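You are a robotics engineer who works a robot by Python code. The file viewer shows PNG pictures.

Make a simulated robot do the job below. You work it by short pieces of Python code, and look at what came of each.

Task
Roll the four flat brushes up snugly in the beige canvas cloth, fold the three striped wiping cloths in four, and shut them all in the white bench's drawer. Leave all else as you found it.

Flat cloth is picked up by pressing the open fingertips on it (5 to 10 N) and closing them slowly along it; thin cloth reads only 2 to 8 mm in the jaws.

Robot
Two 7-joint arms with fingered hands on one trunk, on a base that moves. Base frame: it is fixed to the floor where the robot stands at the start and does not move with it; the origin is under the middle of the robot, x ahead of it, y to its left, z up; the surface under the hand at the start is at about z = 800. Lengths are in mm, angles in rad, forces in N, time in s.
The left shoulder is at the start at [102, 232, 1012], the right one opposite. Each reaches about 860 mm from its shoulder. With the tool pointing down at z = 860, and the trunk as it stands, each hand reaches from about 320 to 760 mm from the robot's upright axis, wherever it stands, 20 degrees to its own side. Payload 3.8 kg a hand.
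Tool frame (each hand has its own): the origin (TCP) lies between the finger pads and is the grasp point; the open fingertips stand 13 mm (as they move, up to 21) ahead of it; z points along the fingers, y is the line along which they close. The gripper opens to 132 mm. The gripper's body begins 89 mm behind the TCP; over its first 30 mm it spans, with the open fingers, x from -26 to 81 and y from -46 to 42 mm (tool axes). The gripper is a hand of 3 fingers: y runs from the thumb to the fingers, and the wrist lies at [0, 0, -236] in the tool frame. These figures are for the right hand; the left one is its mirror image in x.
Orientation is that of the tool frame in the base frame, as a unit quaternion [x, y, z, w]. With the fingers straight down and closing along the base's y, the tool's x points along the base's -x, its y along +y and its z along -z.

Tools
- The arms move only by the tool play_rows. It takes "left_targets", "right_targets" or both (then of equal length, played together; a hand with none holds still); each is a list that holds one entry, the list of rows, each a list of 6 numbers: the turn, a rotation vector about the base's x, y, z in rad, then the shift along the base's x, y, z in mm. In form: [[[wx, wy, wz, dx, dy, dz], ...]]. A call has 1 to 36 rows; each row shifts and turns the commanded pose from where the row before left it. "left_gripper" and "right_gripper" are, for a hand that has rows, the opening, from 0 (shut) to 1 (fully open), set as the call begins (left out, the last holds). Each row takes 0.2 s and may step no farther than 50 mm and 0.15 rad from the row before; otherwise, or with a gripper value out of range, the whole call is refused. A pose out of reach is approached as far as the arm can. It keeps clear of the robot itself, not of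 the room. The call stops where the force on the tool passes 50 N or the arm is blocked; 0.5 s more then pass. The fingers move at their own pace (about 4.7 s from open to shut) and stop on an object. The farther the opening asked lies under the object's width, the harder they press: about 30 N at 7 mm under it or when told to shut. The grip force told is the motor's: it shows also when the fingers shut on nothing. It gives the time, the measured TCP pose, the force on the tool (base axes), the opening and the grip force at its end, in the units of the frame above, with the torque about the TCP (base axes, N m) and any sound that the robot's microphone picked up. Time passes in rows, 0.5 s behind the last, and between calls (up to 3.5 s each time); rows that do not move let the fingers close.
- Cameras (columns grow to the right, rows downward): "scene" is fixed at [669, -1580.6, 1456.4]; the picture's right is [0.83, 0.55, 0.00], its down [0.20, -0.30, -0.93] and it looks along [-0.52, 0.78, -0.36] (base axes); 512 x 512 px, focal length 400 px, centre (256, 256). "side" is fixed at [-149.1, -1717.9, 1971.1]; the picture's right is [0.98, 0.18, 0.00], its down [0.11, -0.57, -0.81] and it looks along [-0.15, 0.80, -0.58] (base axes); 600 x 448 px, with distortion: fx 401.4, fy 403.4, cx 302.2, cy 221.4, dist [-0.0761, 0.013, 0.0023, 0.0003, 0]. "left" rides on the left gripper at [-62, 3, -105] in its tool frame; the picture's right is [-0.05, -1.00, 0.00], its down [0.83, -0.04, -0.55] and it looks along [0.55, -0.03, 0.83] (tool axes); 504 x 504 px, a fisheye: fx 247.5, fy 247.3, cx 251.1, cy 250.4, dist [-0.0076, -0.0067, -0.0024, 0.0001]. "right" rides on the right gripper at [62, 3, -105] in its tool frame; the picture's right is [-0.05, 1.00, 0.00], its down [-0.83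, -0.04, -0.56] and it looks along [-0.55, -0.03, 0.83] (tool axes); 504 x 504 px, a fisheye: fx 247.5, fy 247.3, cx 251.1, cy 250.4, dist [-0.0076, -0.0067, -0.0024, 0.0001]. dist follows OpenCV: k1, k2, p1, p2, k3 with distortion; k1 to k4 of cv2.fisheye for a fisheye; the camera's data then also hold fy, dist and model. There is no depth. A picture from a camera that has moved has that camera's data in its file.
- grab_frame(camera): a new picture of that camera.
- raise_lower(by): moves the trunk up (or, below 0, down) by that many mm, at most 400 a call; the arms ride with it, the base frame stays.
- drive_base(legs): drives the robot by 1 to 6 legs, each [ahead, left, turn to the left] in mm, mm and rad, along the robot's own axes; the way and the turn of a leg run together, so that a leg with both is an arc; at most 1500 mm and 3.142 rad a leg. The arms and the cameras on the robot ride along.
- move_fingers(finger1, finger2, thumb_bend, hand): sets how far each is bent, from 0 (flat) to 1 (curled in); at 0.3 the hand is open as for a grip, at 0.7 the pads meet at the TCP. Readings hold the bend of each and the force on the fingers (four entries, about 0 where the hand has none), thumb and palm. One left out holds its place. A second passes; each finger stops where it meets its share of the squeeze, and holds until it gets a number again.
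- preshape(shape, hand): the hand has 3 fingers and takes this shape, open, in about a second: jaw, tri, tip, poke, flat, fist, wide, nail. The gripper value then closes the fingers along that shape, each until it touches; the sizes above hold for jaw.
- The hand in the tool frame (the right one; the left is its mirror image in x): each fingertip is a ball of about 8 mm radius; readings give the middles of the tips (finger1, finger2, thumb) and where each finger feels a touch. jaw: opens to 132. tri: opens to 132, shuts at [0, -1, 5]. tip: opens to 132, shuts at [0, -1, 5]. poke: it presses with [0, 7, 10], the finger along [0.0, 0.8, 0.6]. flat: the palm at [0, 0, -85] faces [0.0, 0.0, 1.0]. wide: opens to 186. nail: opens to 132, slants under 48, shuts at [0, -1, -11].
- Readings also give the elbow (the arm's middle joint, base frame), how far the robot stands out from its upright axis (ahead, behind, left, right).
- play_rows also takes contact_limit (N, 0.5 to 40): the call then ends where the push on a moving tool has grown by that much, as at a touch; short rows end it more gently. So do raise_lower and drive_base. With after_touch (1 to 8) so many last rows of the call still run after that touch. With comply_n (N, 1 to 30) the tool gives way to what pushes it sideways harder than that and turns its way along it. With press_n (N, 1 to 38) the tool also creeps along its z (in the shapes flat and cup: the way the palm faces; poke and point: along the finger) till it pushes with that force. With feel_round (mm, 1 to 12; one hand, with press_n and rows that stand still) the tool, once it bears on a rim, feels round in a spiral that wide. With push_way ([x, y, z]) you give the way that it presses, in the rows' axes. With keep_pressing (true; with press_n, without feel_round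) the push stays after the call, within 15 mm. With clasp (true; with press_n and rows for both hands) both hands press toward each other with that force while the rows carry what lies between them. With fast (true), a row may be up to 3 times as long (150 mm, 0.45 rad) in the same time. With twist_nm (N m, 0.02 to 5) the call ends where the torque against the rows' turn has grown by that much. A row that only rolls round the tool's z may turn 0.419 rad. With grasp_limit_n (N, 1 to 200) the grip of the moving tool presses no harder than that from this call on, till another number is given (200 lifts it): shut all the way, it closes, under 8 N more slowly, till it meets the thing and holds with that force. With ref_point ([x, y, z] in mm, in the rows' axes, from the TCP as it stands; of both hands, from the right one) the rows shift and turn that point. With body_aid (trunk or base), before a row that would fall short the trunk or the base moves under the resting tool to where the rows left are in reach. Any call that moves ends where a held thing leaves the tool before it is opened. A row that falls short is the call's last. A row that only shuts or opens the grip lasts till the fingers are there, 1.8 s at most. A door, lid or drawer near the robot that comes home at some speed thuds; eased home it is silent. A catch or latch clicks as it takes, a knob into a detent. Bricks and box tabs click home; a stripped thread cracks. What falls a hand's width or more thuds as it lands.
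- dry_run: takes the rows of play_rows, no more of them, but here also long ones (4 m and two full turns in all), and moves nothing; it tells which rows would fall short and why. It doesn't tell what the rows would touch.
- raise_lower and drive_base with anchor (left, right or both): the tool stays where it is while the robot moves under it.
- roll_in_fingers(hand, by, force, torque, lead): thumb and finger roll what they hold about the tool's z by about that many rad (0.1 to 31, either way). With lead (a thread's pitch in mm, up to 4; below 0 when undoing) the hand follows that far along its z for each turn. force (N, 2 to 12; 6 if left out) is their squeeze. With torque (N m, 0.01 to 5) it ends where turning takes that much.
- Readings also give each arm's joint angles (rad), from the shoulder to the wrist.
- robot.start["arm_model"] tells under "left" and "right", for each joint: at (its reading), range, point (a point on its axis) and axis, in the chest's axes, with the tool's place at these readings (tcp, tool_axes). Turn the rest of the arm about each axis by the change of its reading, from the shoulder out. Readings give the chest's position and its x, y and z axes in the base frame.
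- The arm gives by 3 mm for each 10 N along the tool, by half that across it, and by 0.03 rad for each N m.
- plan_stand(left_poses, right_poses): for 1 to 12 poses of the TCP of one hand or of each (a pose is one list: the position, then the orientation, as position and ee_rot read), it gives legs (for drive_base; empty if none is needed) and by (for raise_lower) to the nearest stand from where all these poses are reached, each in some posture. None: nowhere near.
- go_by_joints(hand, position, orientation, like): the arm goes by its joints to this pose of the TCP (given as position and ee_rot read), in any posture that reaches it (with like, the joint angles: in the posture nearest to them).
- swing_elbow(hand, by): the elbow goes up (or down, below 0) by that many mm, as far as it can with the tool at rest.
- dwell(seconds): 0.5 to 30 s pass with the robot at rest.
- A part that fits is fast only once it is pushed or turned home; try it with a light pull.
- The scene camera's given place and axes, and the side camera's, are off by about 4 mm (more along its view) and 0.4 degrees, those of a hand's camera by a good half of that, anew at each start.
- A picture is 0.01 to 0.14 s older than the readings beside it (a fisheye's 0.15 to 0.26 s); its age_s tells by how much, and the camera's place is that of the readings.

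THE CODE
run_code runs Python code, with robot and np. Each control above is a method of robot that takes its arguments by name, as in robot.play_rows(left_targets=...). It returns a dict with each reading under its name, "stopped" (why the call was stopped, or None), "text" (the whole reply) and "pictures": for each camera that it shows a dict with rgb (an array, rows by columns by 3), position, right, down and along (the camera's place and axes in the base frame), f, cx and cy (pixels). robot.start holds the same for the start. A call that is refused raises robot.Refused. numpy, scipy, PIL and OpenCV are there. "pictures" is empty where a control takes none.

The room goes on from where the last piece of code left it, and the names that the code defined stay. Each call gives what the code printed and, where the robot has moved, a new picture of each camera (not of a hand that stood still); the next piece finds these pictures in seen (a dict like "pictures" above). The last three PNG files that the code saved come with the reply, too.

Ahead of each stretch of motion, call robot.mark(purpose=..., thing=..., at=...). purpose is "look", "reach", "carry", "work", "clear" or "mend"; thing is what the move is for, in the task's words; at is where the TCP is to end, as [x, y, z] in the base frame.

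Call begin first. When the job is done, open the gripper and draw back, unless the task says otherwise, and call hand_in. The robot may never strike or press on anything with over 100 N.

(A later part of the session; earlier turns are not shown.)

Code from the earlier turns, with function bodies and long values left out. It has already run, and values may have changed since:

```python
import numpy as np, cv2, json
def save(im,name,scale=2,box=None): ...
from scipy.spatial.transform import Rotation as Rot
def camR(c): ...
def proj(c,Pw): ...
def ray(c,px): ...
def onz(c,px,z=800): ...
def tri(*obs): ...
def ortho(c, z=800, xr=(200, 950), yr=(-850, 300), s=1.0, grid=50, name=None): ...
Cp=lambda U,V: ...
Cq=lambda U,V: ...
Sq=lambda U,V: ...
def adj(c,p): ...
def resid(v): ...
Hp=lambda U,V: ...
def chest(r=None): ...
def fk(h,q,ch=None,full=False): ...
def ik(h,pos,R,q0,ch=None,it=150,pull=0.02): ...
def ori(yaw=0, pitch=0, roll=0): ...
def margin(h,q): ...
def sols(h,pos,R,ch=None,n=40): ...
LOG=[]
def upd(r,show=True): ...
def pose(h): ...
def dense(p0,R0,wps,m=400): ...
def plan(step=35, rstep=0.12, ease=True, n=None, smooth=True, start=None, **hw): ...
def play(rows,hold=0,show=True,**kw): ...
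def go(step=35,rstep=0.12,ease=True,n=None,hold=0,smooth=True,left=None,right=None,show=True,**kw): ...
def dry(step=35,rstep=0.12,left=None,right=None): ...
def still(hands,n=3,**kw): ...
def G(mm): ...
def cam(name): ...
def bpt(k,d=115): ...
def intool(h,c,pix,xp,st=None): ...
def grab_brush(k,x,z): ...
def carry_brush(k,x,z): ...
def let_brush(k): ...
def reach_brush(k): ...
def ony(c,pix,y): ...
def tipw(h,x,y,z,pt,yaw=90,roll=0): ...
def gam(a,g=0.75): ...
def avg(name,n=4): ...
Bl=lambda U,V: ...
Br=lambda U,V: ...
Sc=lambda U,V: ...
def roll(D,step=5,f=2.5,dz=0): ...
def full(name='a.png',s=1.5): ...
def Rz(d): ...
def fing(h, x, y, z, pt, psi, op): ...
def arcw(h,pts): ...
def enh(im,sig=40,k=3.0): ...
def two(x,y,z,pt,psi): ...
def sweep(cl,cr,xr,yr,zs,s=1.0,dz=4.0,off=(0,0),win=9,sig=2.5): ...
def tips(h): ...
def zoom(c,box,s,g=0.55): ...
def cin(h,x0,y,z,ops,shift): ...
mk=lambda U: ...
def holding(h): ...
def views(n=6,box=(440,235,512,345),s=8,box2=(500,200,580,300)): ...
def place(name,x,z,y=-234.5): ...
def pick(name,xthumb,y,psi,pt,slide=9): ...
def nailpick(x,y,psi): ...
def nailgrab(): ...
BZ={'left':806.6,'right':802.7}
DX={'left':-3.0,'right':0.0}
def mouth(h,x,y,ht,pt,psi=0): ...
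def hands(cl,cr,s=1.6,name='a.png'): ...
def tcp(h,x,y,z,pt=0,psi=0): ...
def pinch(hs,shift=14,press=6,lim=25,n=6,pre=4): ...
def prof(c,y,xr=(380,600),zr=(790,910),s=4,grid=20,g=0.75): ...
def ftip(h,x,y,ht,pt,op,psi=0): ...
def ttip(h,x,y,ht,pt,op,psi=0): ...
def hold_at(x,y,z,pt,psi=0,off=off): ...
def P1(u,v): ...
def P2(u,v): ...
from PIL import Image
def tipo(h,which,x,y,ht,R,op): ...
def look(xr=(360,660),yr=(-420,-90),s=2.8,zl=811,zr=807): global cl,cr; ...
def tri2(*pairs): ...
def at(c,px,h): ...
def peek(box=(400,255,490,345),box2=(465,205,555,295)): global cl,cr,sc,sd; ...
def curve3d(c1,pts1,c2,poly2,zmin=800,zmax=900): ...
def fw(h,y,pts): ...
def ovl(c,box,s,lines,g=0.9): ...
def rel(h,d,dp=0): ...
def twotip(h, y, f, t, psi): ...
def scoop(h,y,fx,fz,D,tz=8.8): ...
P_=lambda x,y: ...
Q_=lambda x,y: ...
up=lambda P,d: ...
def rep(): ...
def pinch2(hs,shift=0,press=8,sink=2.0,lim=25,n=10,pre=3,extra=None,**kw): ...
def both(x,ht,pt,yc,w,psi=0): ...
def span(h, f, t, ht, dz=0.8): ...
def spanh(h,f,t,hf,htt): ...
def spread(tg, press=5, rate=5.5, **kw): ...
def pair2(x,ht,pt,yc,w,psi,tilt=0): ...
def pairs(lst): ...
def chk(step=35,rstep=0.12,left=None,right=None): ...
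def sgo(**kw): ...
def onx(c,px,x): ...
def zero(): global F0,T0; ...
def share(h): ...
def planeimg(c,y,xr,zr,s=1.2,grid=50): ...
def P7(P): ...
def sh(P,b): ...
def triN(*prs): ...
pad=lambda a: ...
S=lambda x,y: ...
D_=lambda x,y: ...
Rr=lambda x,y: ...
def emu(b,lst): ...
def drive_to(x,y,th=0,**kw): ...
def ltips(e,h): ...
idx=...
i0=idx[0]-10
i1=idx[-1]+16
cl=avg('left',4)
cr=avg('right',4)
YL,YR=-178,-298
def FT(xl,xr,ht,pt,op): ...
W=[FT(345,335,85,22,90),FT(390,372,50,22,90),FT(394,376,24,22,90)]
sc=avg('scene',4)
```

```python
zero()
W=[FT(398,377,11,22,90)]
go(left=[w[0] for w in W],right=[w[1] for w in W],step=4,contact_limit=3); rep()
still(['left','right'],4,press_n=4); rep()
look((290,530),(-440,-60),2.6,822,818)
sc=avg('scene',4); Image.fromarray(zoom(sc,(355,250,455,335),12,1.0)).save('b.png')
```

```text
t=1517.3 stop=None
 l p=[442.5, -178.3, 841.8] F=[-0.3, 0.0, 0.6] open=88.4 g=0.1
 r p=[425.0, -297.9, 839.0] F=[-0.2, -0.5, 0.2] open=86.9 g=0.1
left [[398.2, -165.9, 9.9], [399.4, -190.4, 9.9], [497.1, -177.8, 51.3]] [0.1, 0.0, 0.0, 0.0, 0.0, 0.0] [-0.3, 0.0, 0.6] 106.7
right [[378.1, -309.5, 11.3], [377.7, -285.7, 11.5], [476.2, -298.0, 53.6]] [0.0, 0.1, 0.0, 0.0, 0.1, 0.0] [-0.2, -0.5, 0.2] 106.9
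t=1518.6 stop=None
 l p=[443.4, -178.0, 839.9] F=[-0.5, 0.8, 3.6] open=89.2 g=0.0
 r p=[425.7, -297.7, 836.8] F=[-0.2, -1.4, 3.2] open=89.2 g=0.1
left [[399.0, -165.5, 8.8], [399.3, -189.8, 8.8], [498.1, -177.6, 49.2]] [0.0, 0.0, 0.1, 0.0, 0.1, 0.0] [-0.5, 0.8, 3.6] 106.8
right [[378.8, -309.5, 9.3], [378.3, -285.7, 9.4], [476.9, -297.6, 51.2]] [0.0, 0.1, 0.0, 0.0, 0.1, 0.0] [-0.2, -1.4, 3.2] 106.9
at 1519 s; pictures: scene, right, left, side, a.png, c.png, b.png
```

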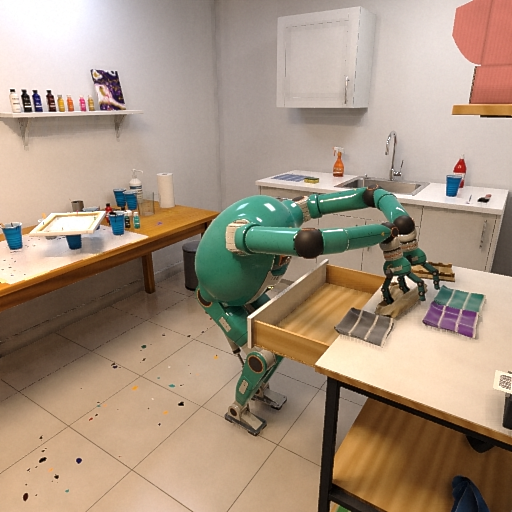

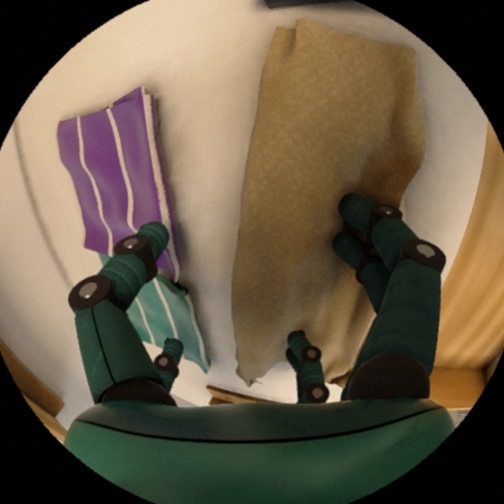

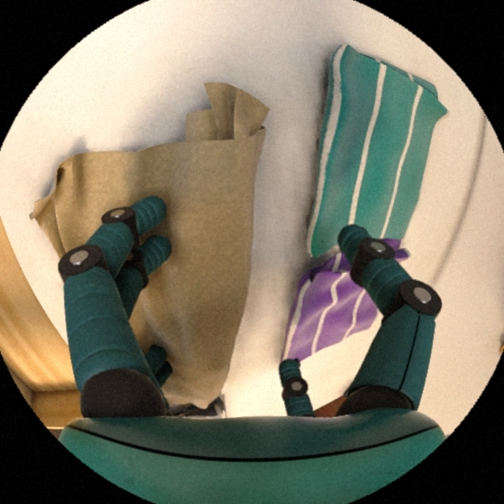

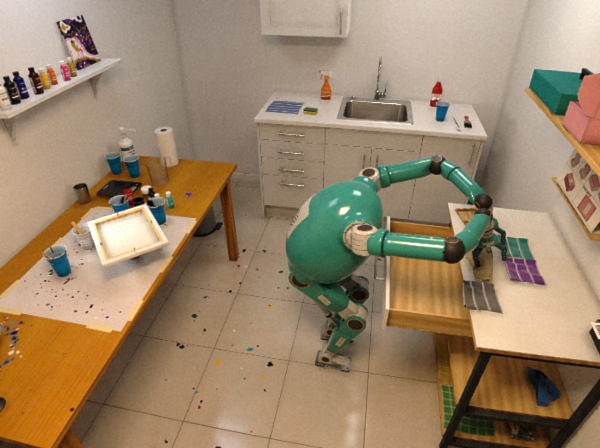

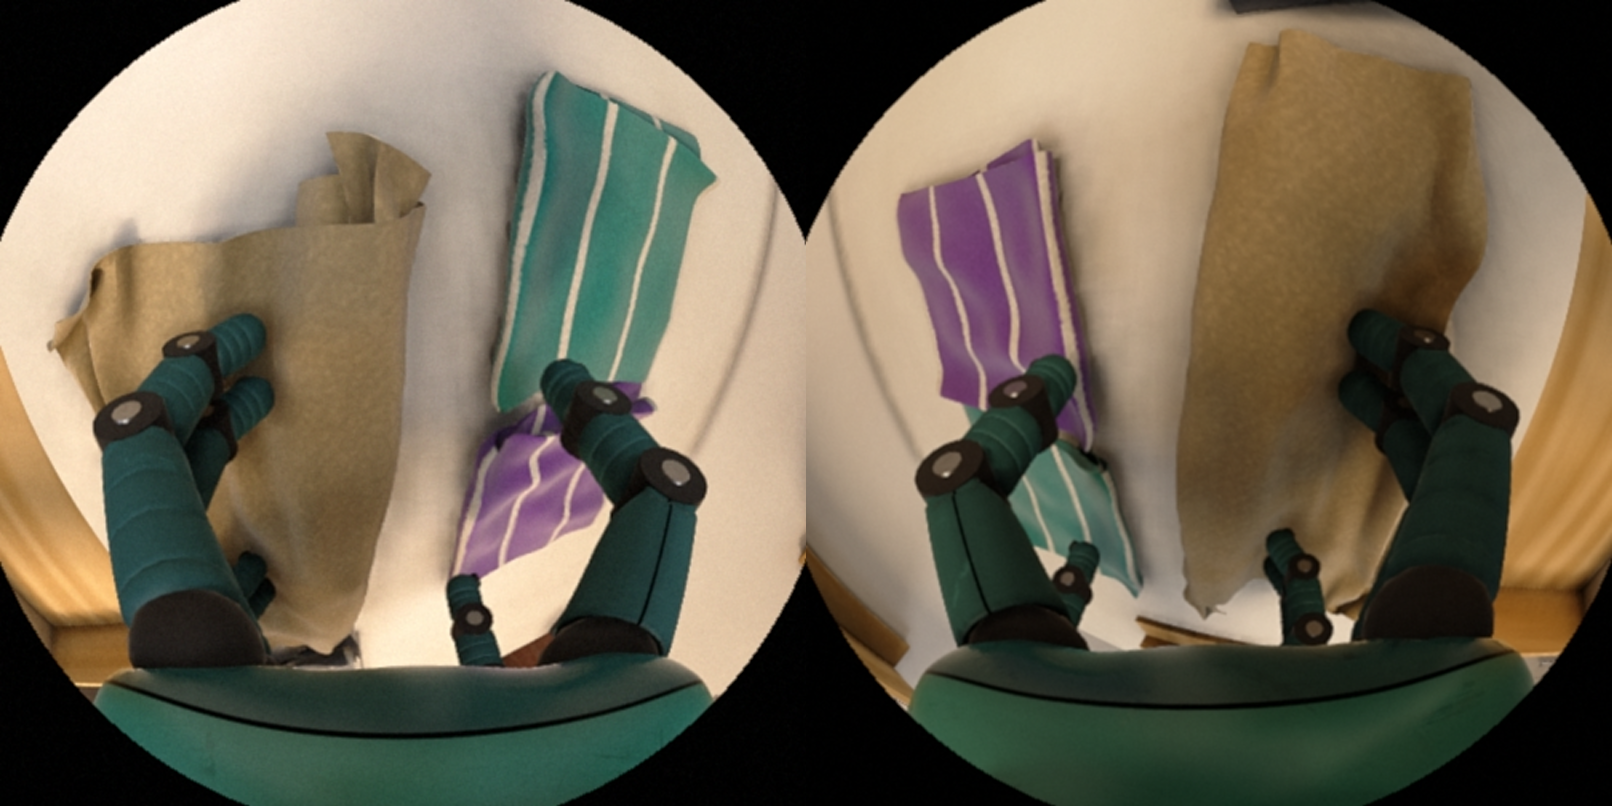

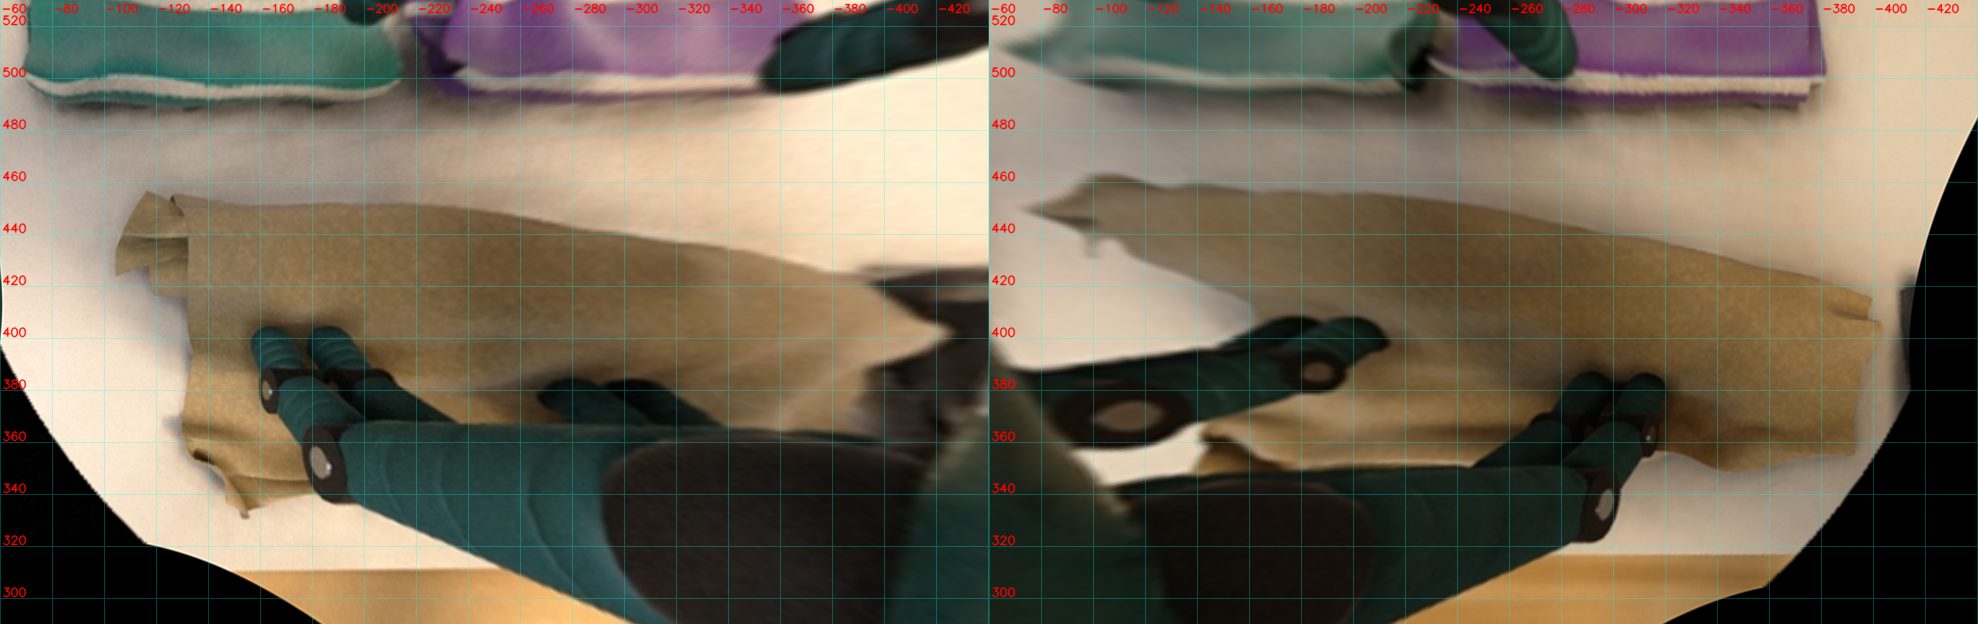

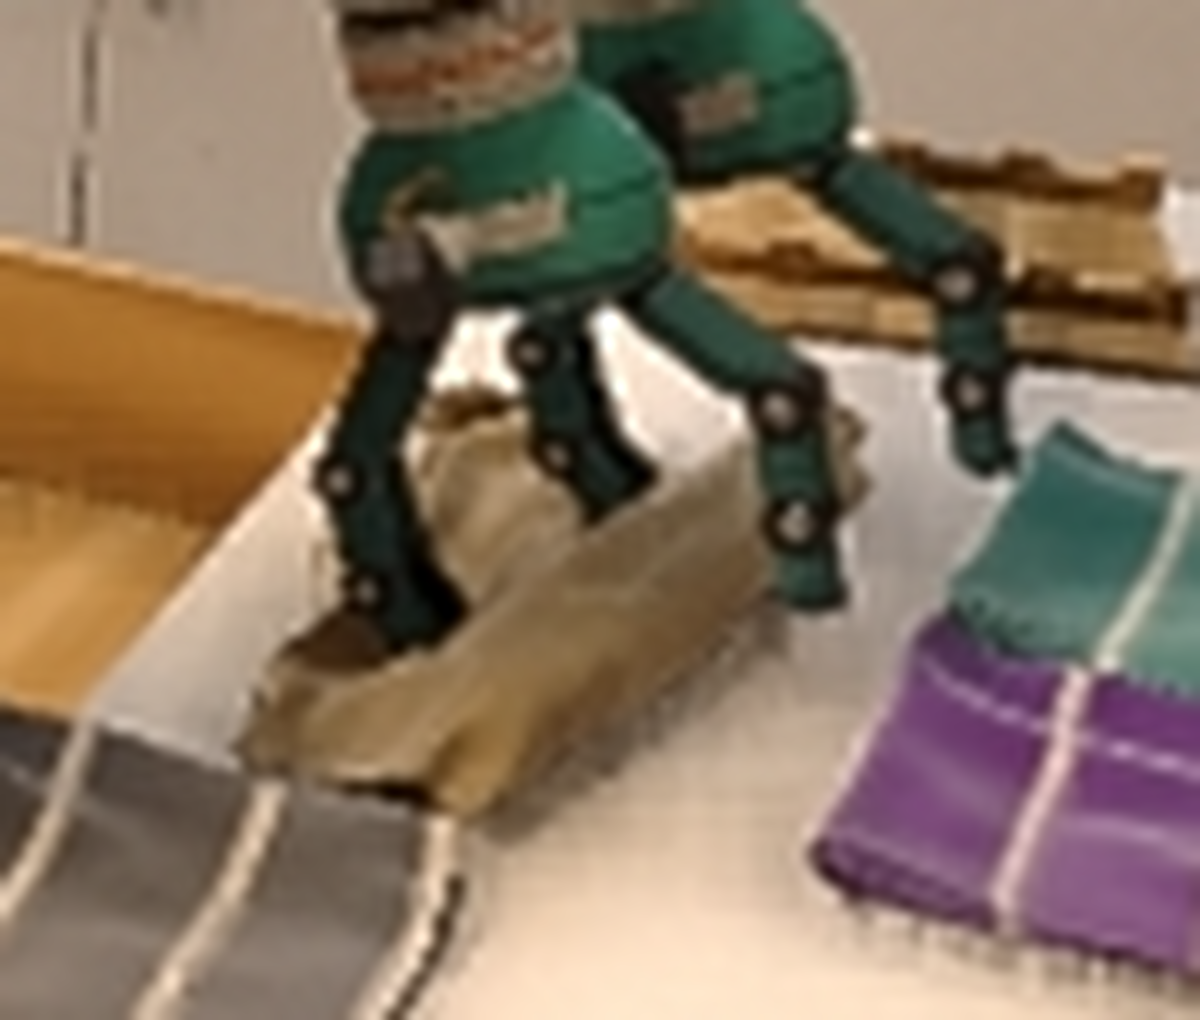

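```python
robot.mark(purpose='carry',thing='roll of brushes in the canvas cloth',at=[358,-238,838])
def FP(h): 
    T=tips(h)-[DX[h],0,BZ[h]]; return T[:2].mean(0),T[2]
rows={}
w=np.array([.4,.8,1,1,1,1,1,1,1,1,1,1,.8,.4]); w/=w.sum()
for h in('left','right'):
    r=np.zeros((len(w),6)); r[:,3]=(313-FP(h)[0][0])*w; rows[h]=r
play(rows,press_n=4); rep()
look((250,490),(-440,-60),2.6,822,818)
sc=avg('scene',4); Image.fromarray(zoom(sc,(335,250,435,335),12,1.0)).save('b.png')
```

```text
t=1521.9 stop=None
 l p=[360.2, -178.7, 840.1] F=[2.4, 0.1, 11.5] open=91.8 g=0.1
 r p=[362.3, -296.8, 836.5] F=[2.8, -0.6, 10.3] open=90.8 g=0.0
left [[314.6, -166.9, 8.9], [315.1, -190.0, 8.3], [414.9, -178.2, 49.4]] [0.1, 0.0, 0.0, 0.0, 0.0, 0.1] [2.4, 0.1, 11.5] 108.0
right [[313.9, -307.8, 8.3], [314.9, -284.6, 9.3], [413.6, -296.8, 50.8]] [0.0, 0.0, 0.0, 0.0, 0.1, 0.0] [2.8, -0.6, 10.3] 107.7
at 1523 s; pictures: scene, right, left, side, a.png, c.png, b.png
```

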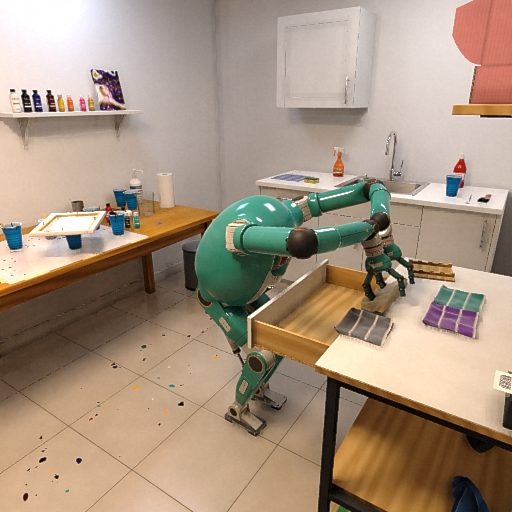

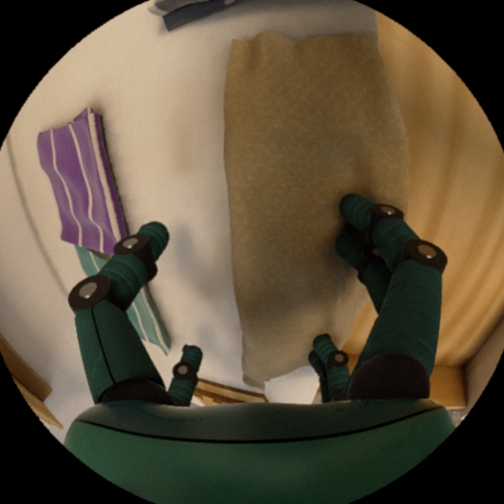

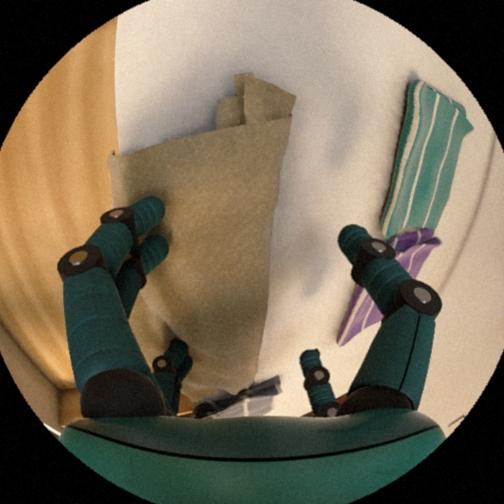

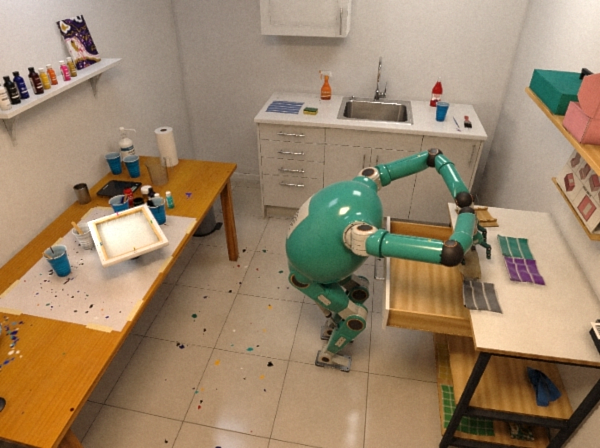

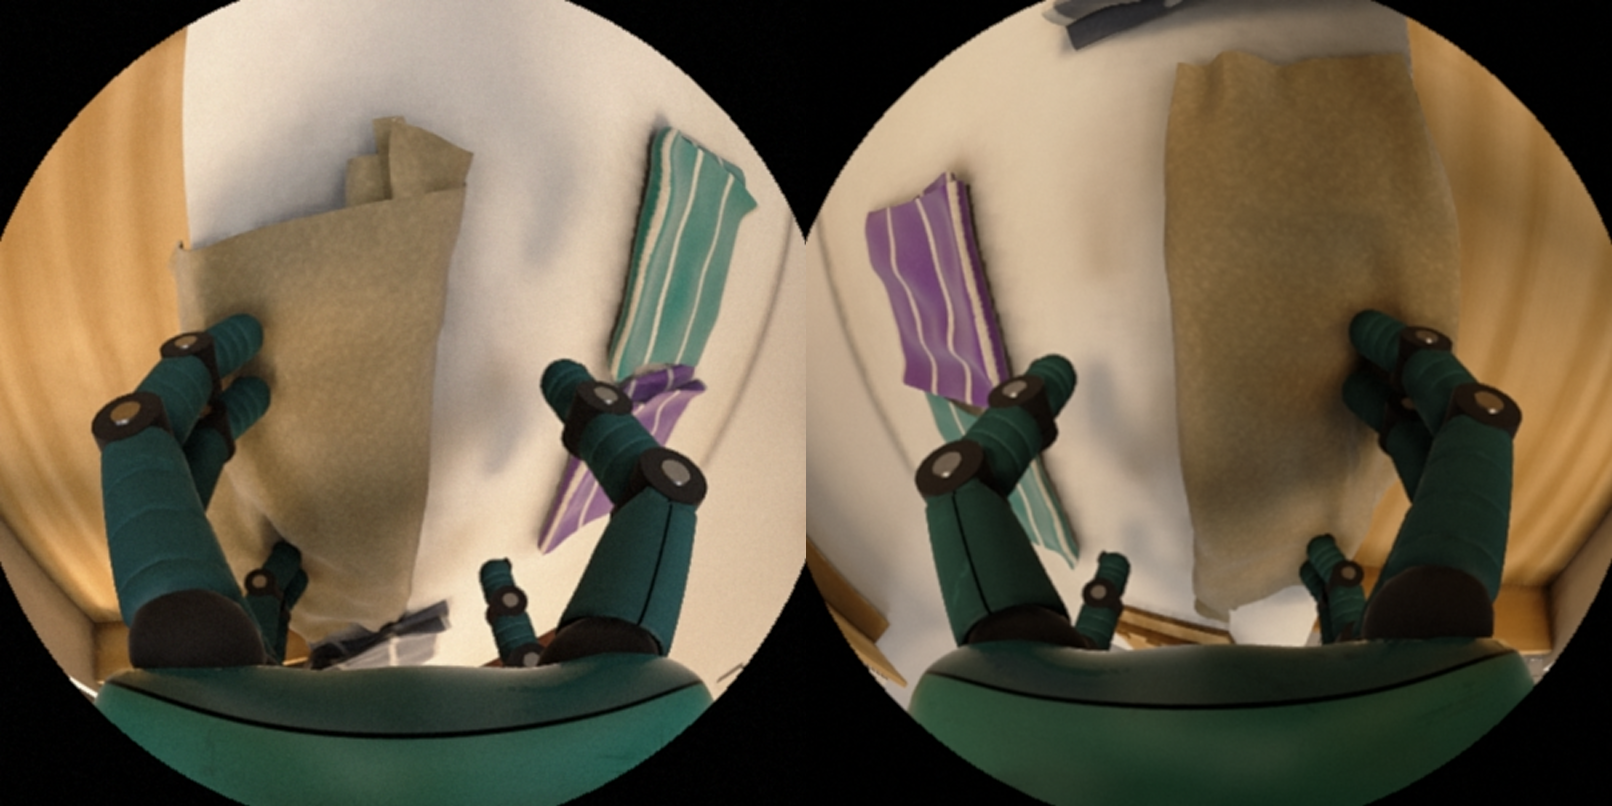

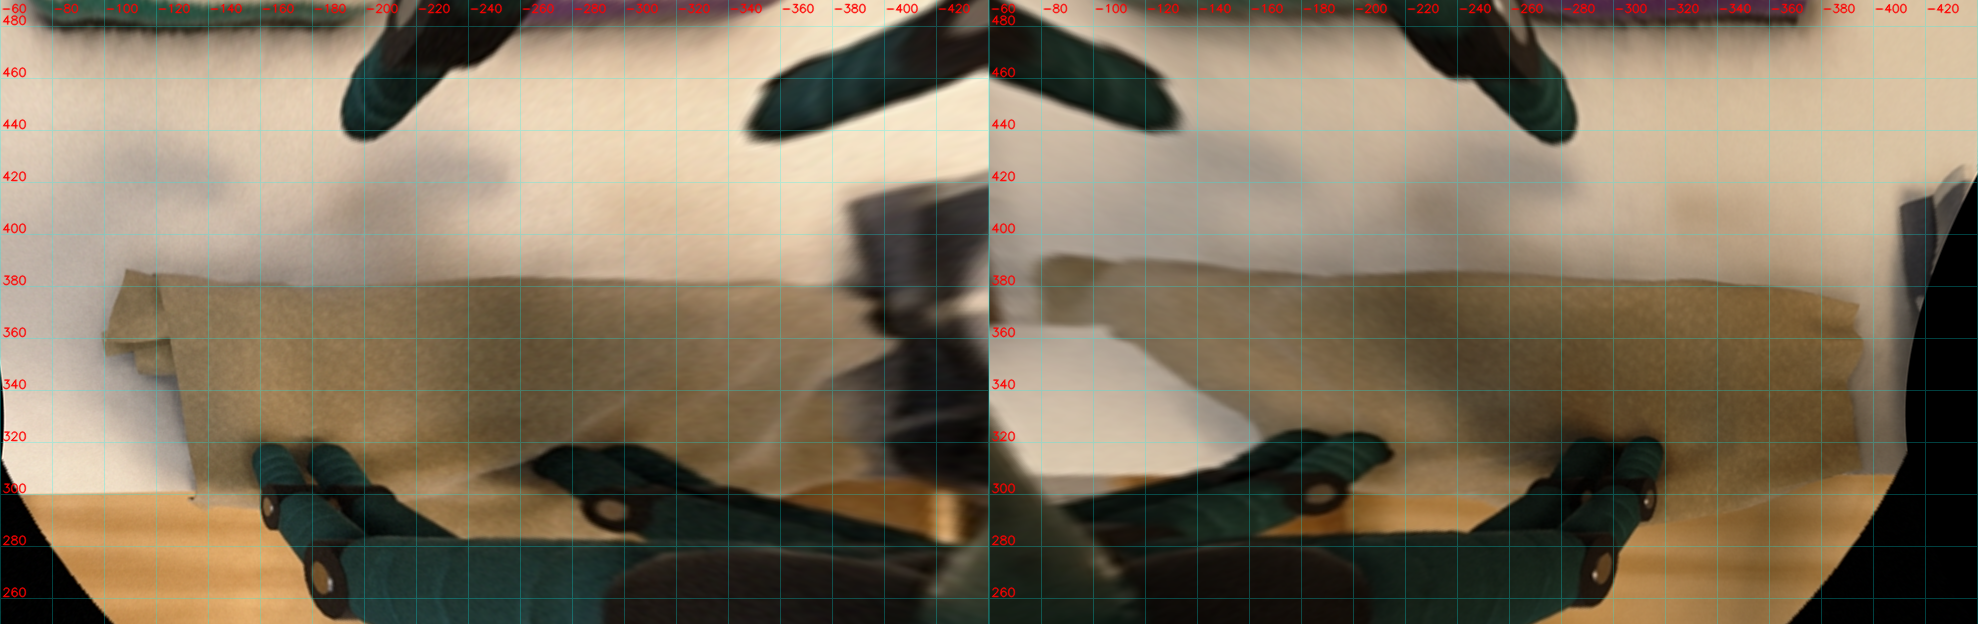

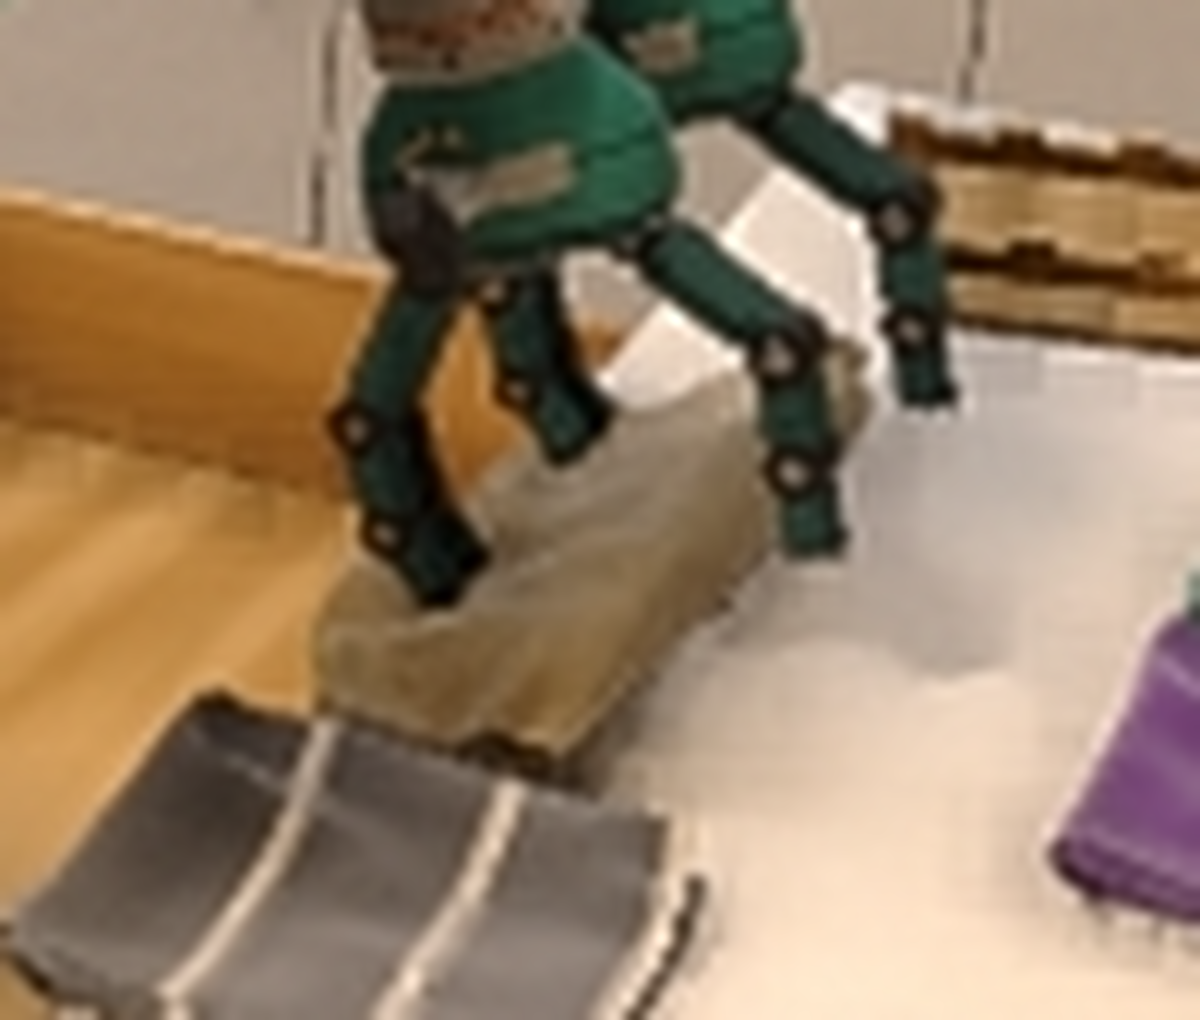

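```python
robot.mark(purpose='reach',thing='roll of brushes in the canvas cloth',at=[347,-238,808])
def FT2(xl,xr,ht,pt,opl,opr): return ftip('left',xl,YL,ht,pt,opl),ftip('right',xr,YR,ht,pt+0.6,opr)
W=[FT2(x,x+0.8,ht,pt,90,90) for x,ht,pt in ((305,10.3,22),(299,8,21.5),(295.5,2,19.5),(294.5,-5,17),(294.5,-11,13.2))]
sgo(left=[w[0] for w in W],right=[w[1] for w in W],step=4,rstep=0.03); rep()
look((250,490),(-440,-60),2.6,822,818)
sc=avg('scene',4); Image.fromarray(zoom(sc,(335,250,435,335),12,1.0)).save('b.png')
```

```text
t=1526.2 stop=None
 l p=[343.1, -177.9, 828.4] F=[7.7, 5.7, 38.5] open=84.0 g=0.1
 r p=[347.1, -298.5, 824.5] F=[8.3, -6.4, 36.5] open=83.6 g=0.1
left [[295.2, -166.3, 6.0], [302.9, -190.3, 8.9], [399.7, -177.5, 28.9]] [0.0, 5.9, 0.1, 0.0, 0.0, 0.0] [7.7, 5.7, 38.5] 102.9
right [[295.3, -309.7, 4.4], [304.7, -286.8, 7.6], [400.5, -298.3, 30.3]] [0.0, 25.4, 0.0, 0.0, 0.0, 0.0] [8.3, -6.4, 36.5] 103.3
at 1527 s; pictures: scene, right, left, side, a.png, c.png, b.png
```

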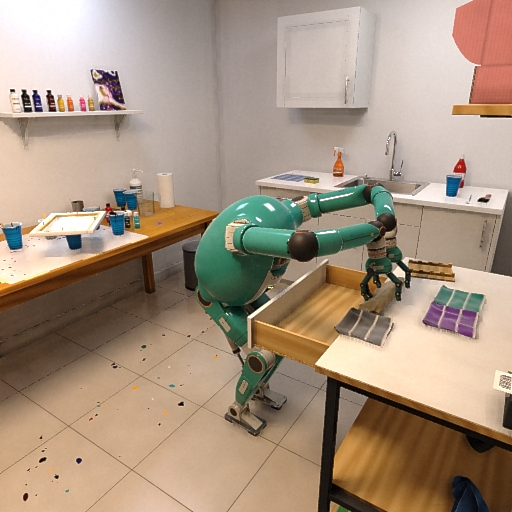

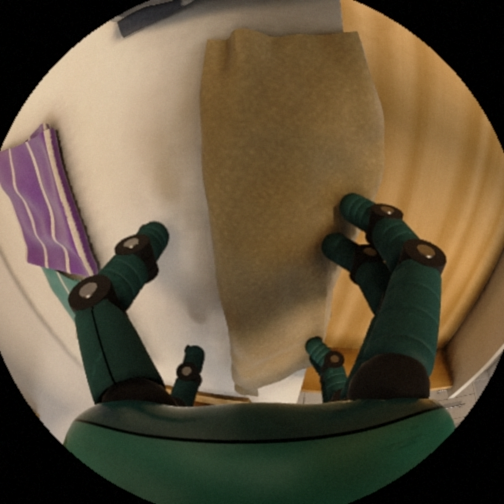

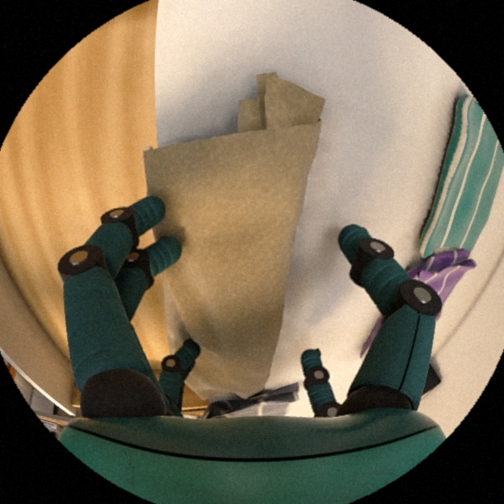

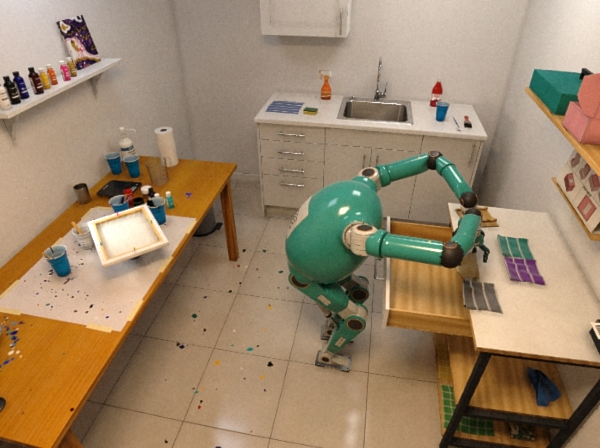

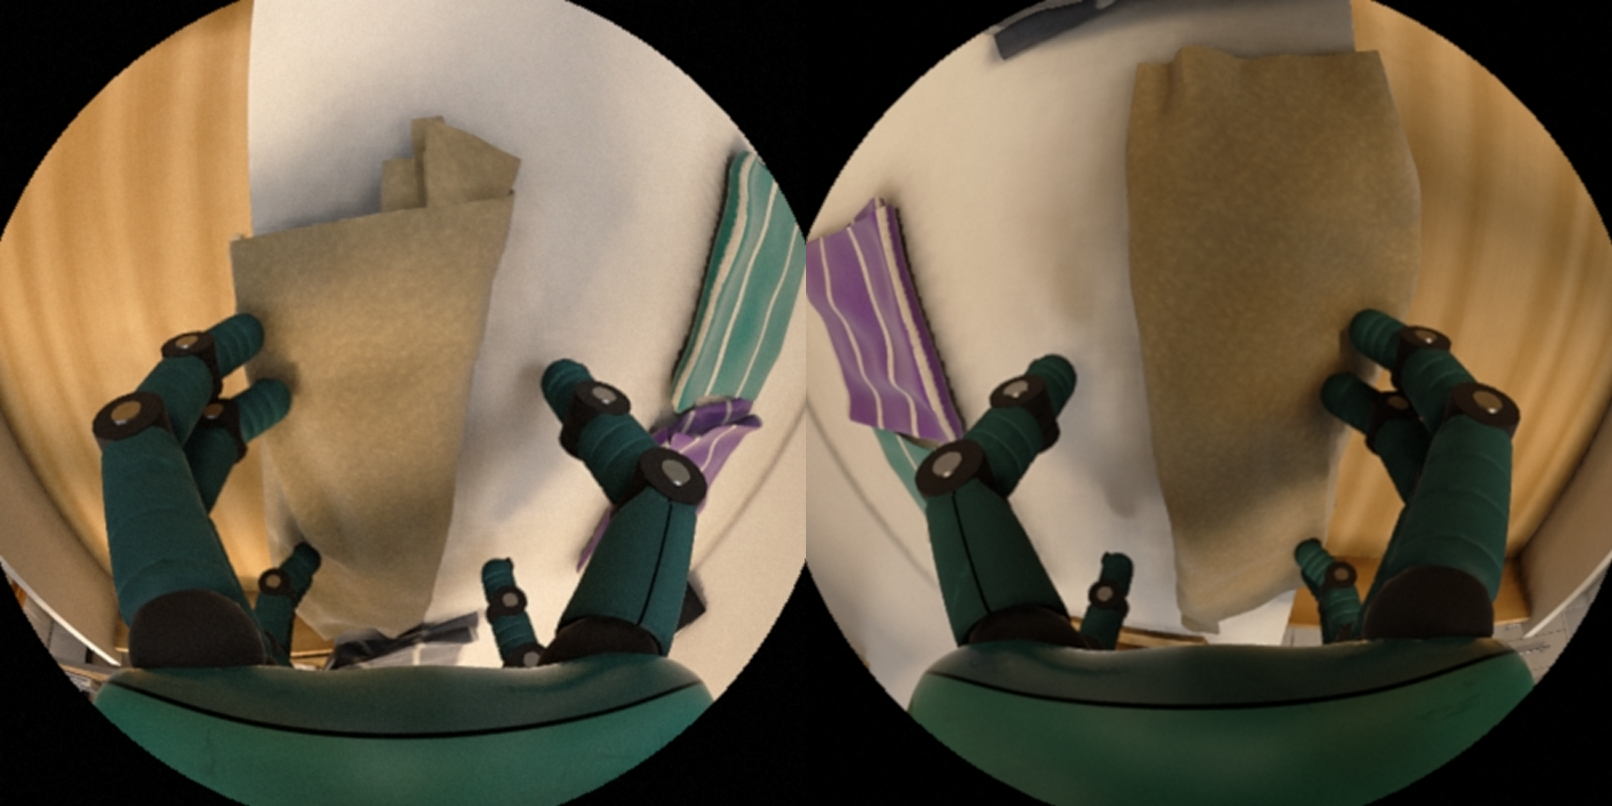

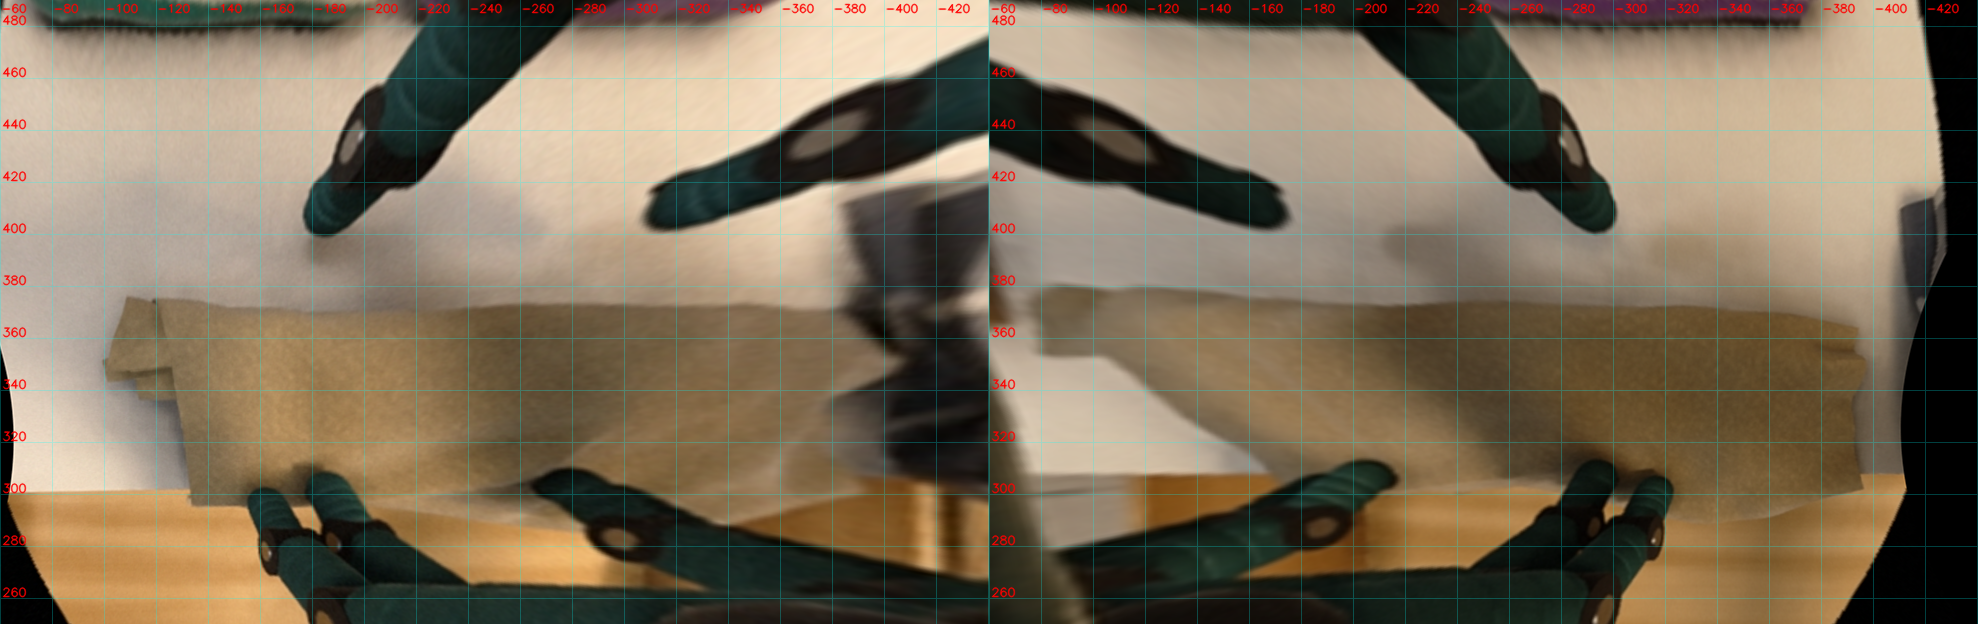

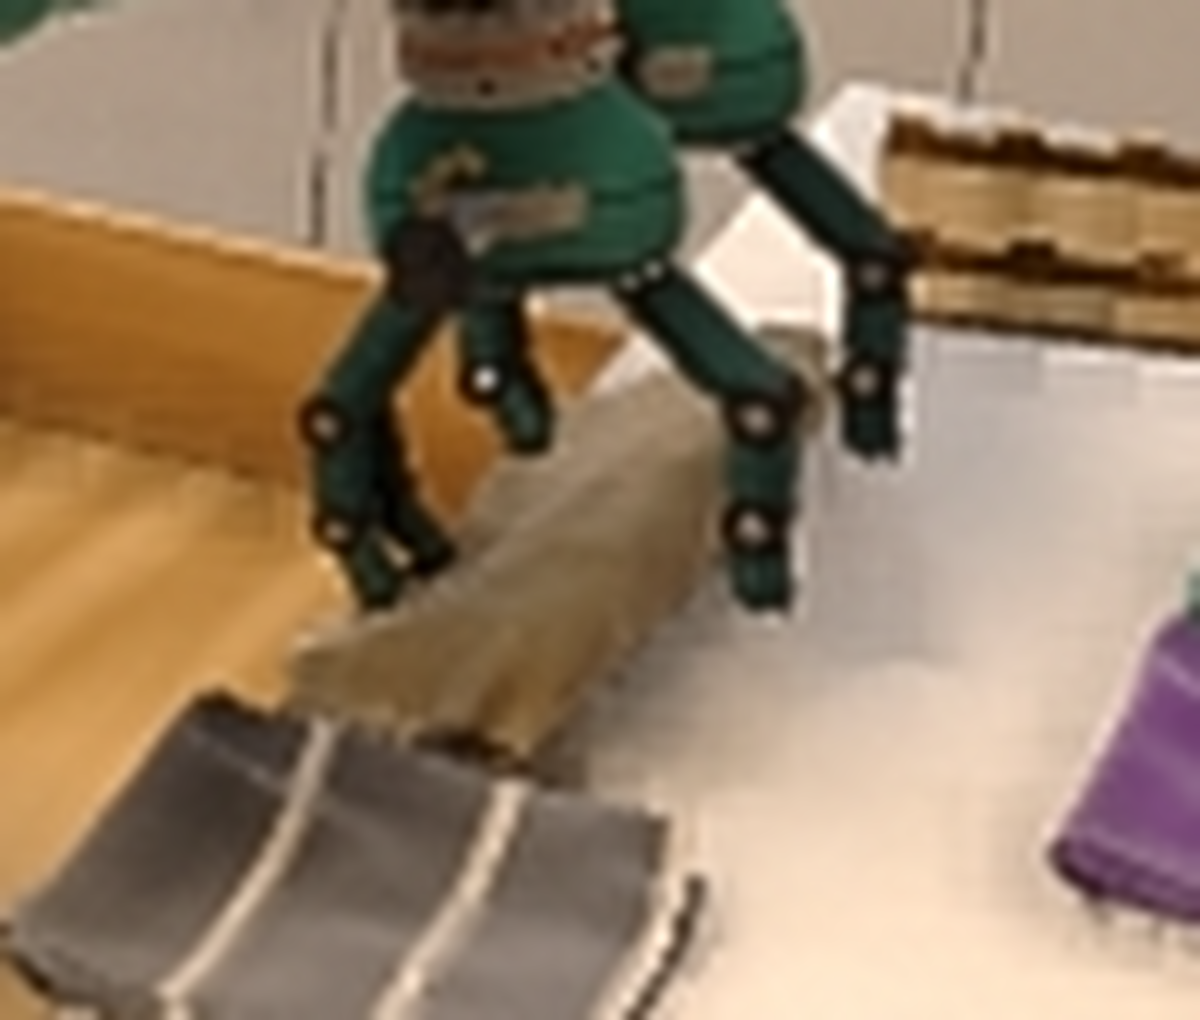

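```python
robot.mark(purpose='mend',thing='roll of brushes in the canvas cloth',at=[342,-238,828])
r=np.zeros((5,6)); r[:,5]=[3,5,5,4,2]; r[:,3]=[-0.5,-0.5,-0.5,-0.5,0]
play({'left':r,'right':r}); rep()
look((250,490),(-440,-60),2.6,807.5,803.5)
```

```text
t=1528.9 stop=None
 l p=[339.7, -177.3, 825.0] F=[-0.3, 0.3, 0.6] open=93.3 g=0.2
 r p=[343.7, -298.9, 823.3] F=[0.1, -0.6, -0.4] open=93.3 g=0.0
left [[292.6, -165.3, 0.1], [290.2, -189.3, 1.1], [396.2, -176.9, 26.5]] [0.1, 0.0, 0.0, 0.0, 0.1, 0.0] [-0.3, 0.3, 0.6] 107.9
right [[292.2, -310.3, 2.5], [292.4, -287.7, 2.1], [396.9, -298.7, 29.9]] [0.0, 0.0, 0.1, 0.0, 0.0, 0.0] [0.1, -0.6, -0.4] 108.2
at 1529 s; pictures: scene, right, left, side, a.png, c.png
```

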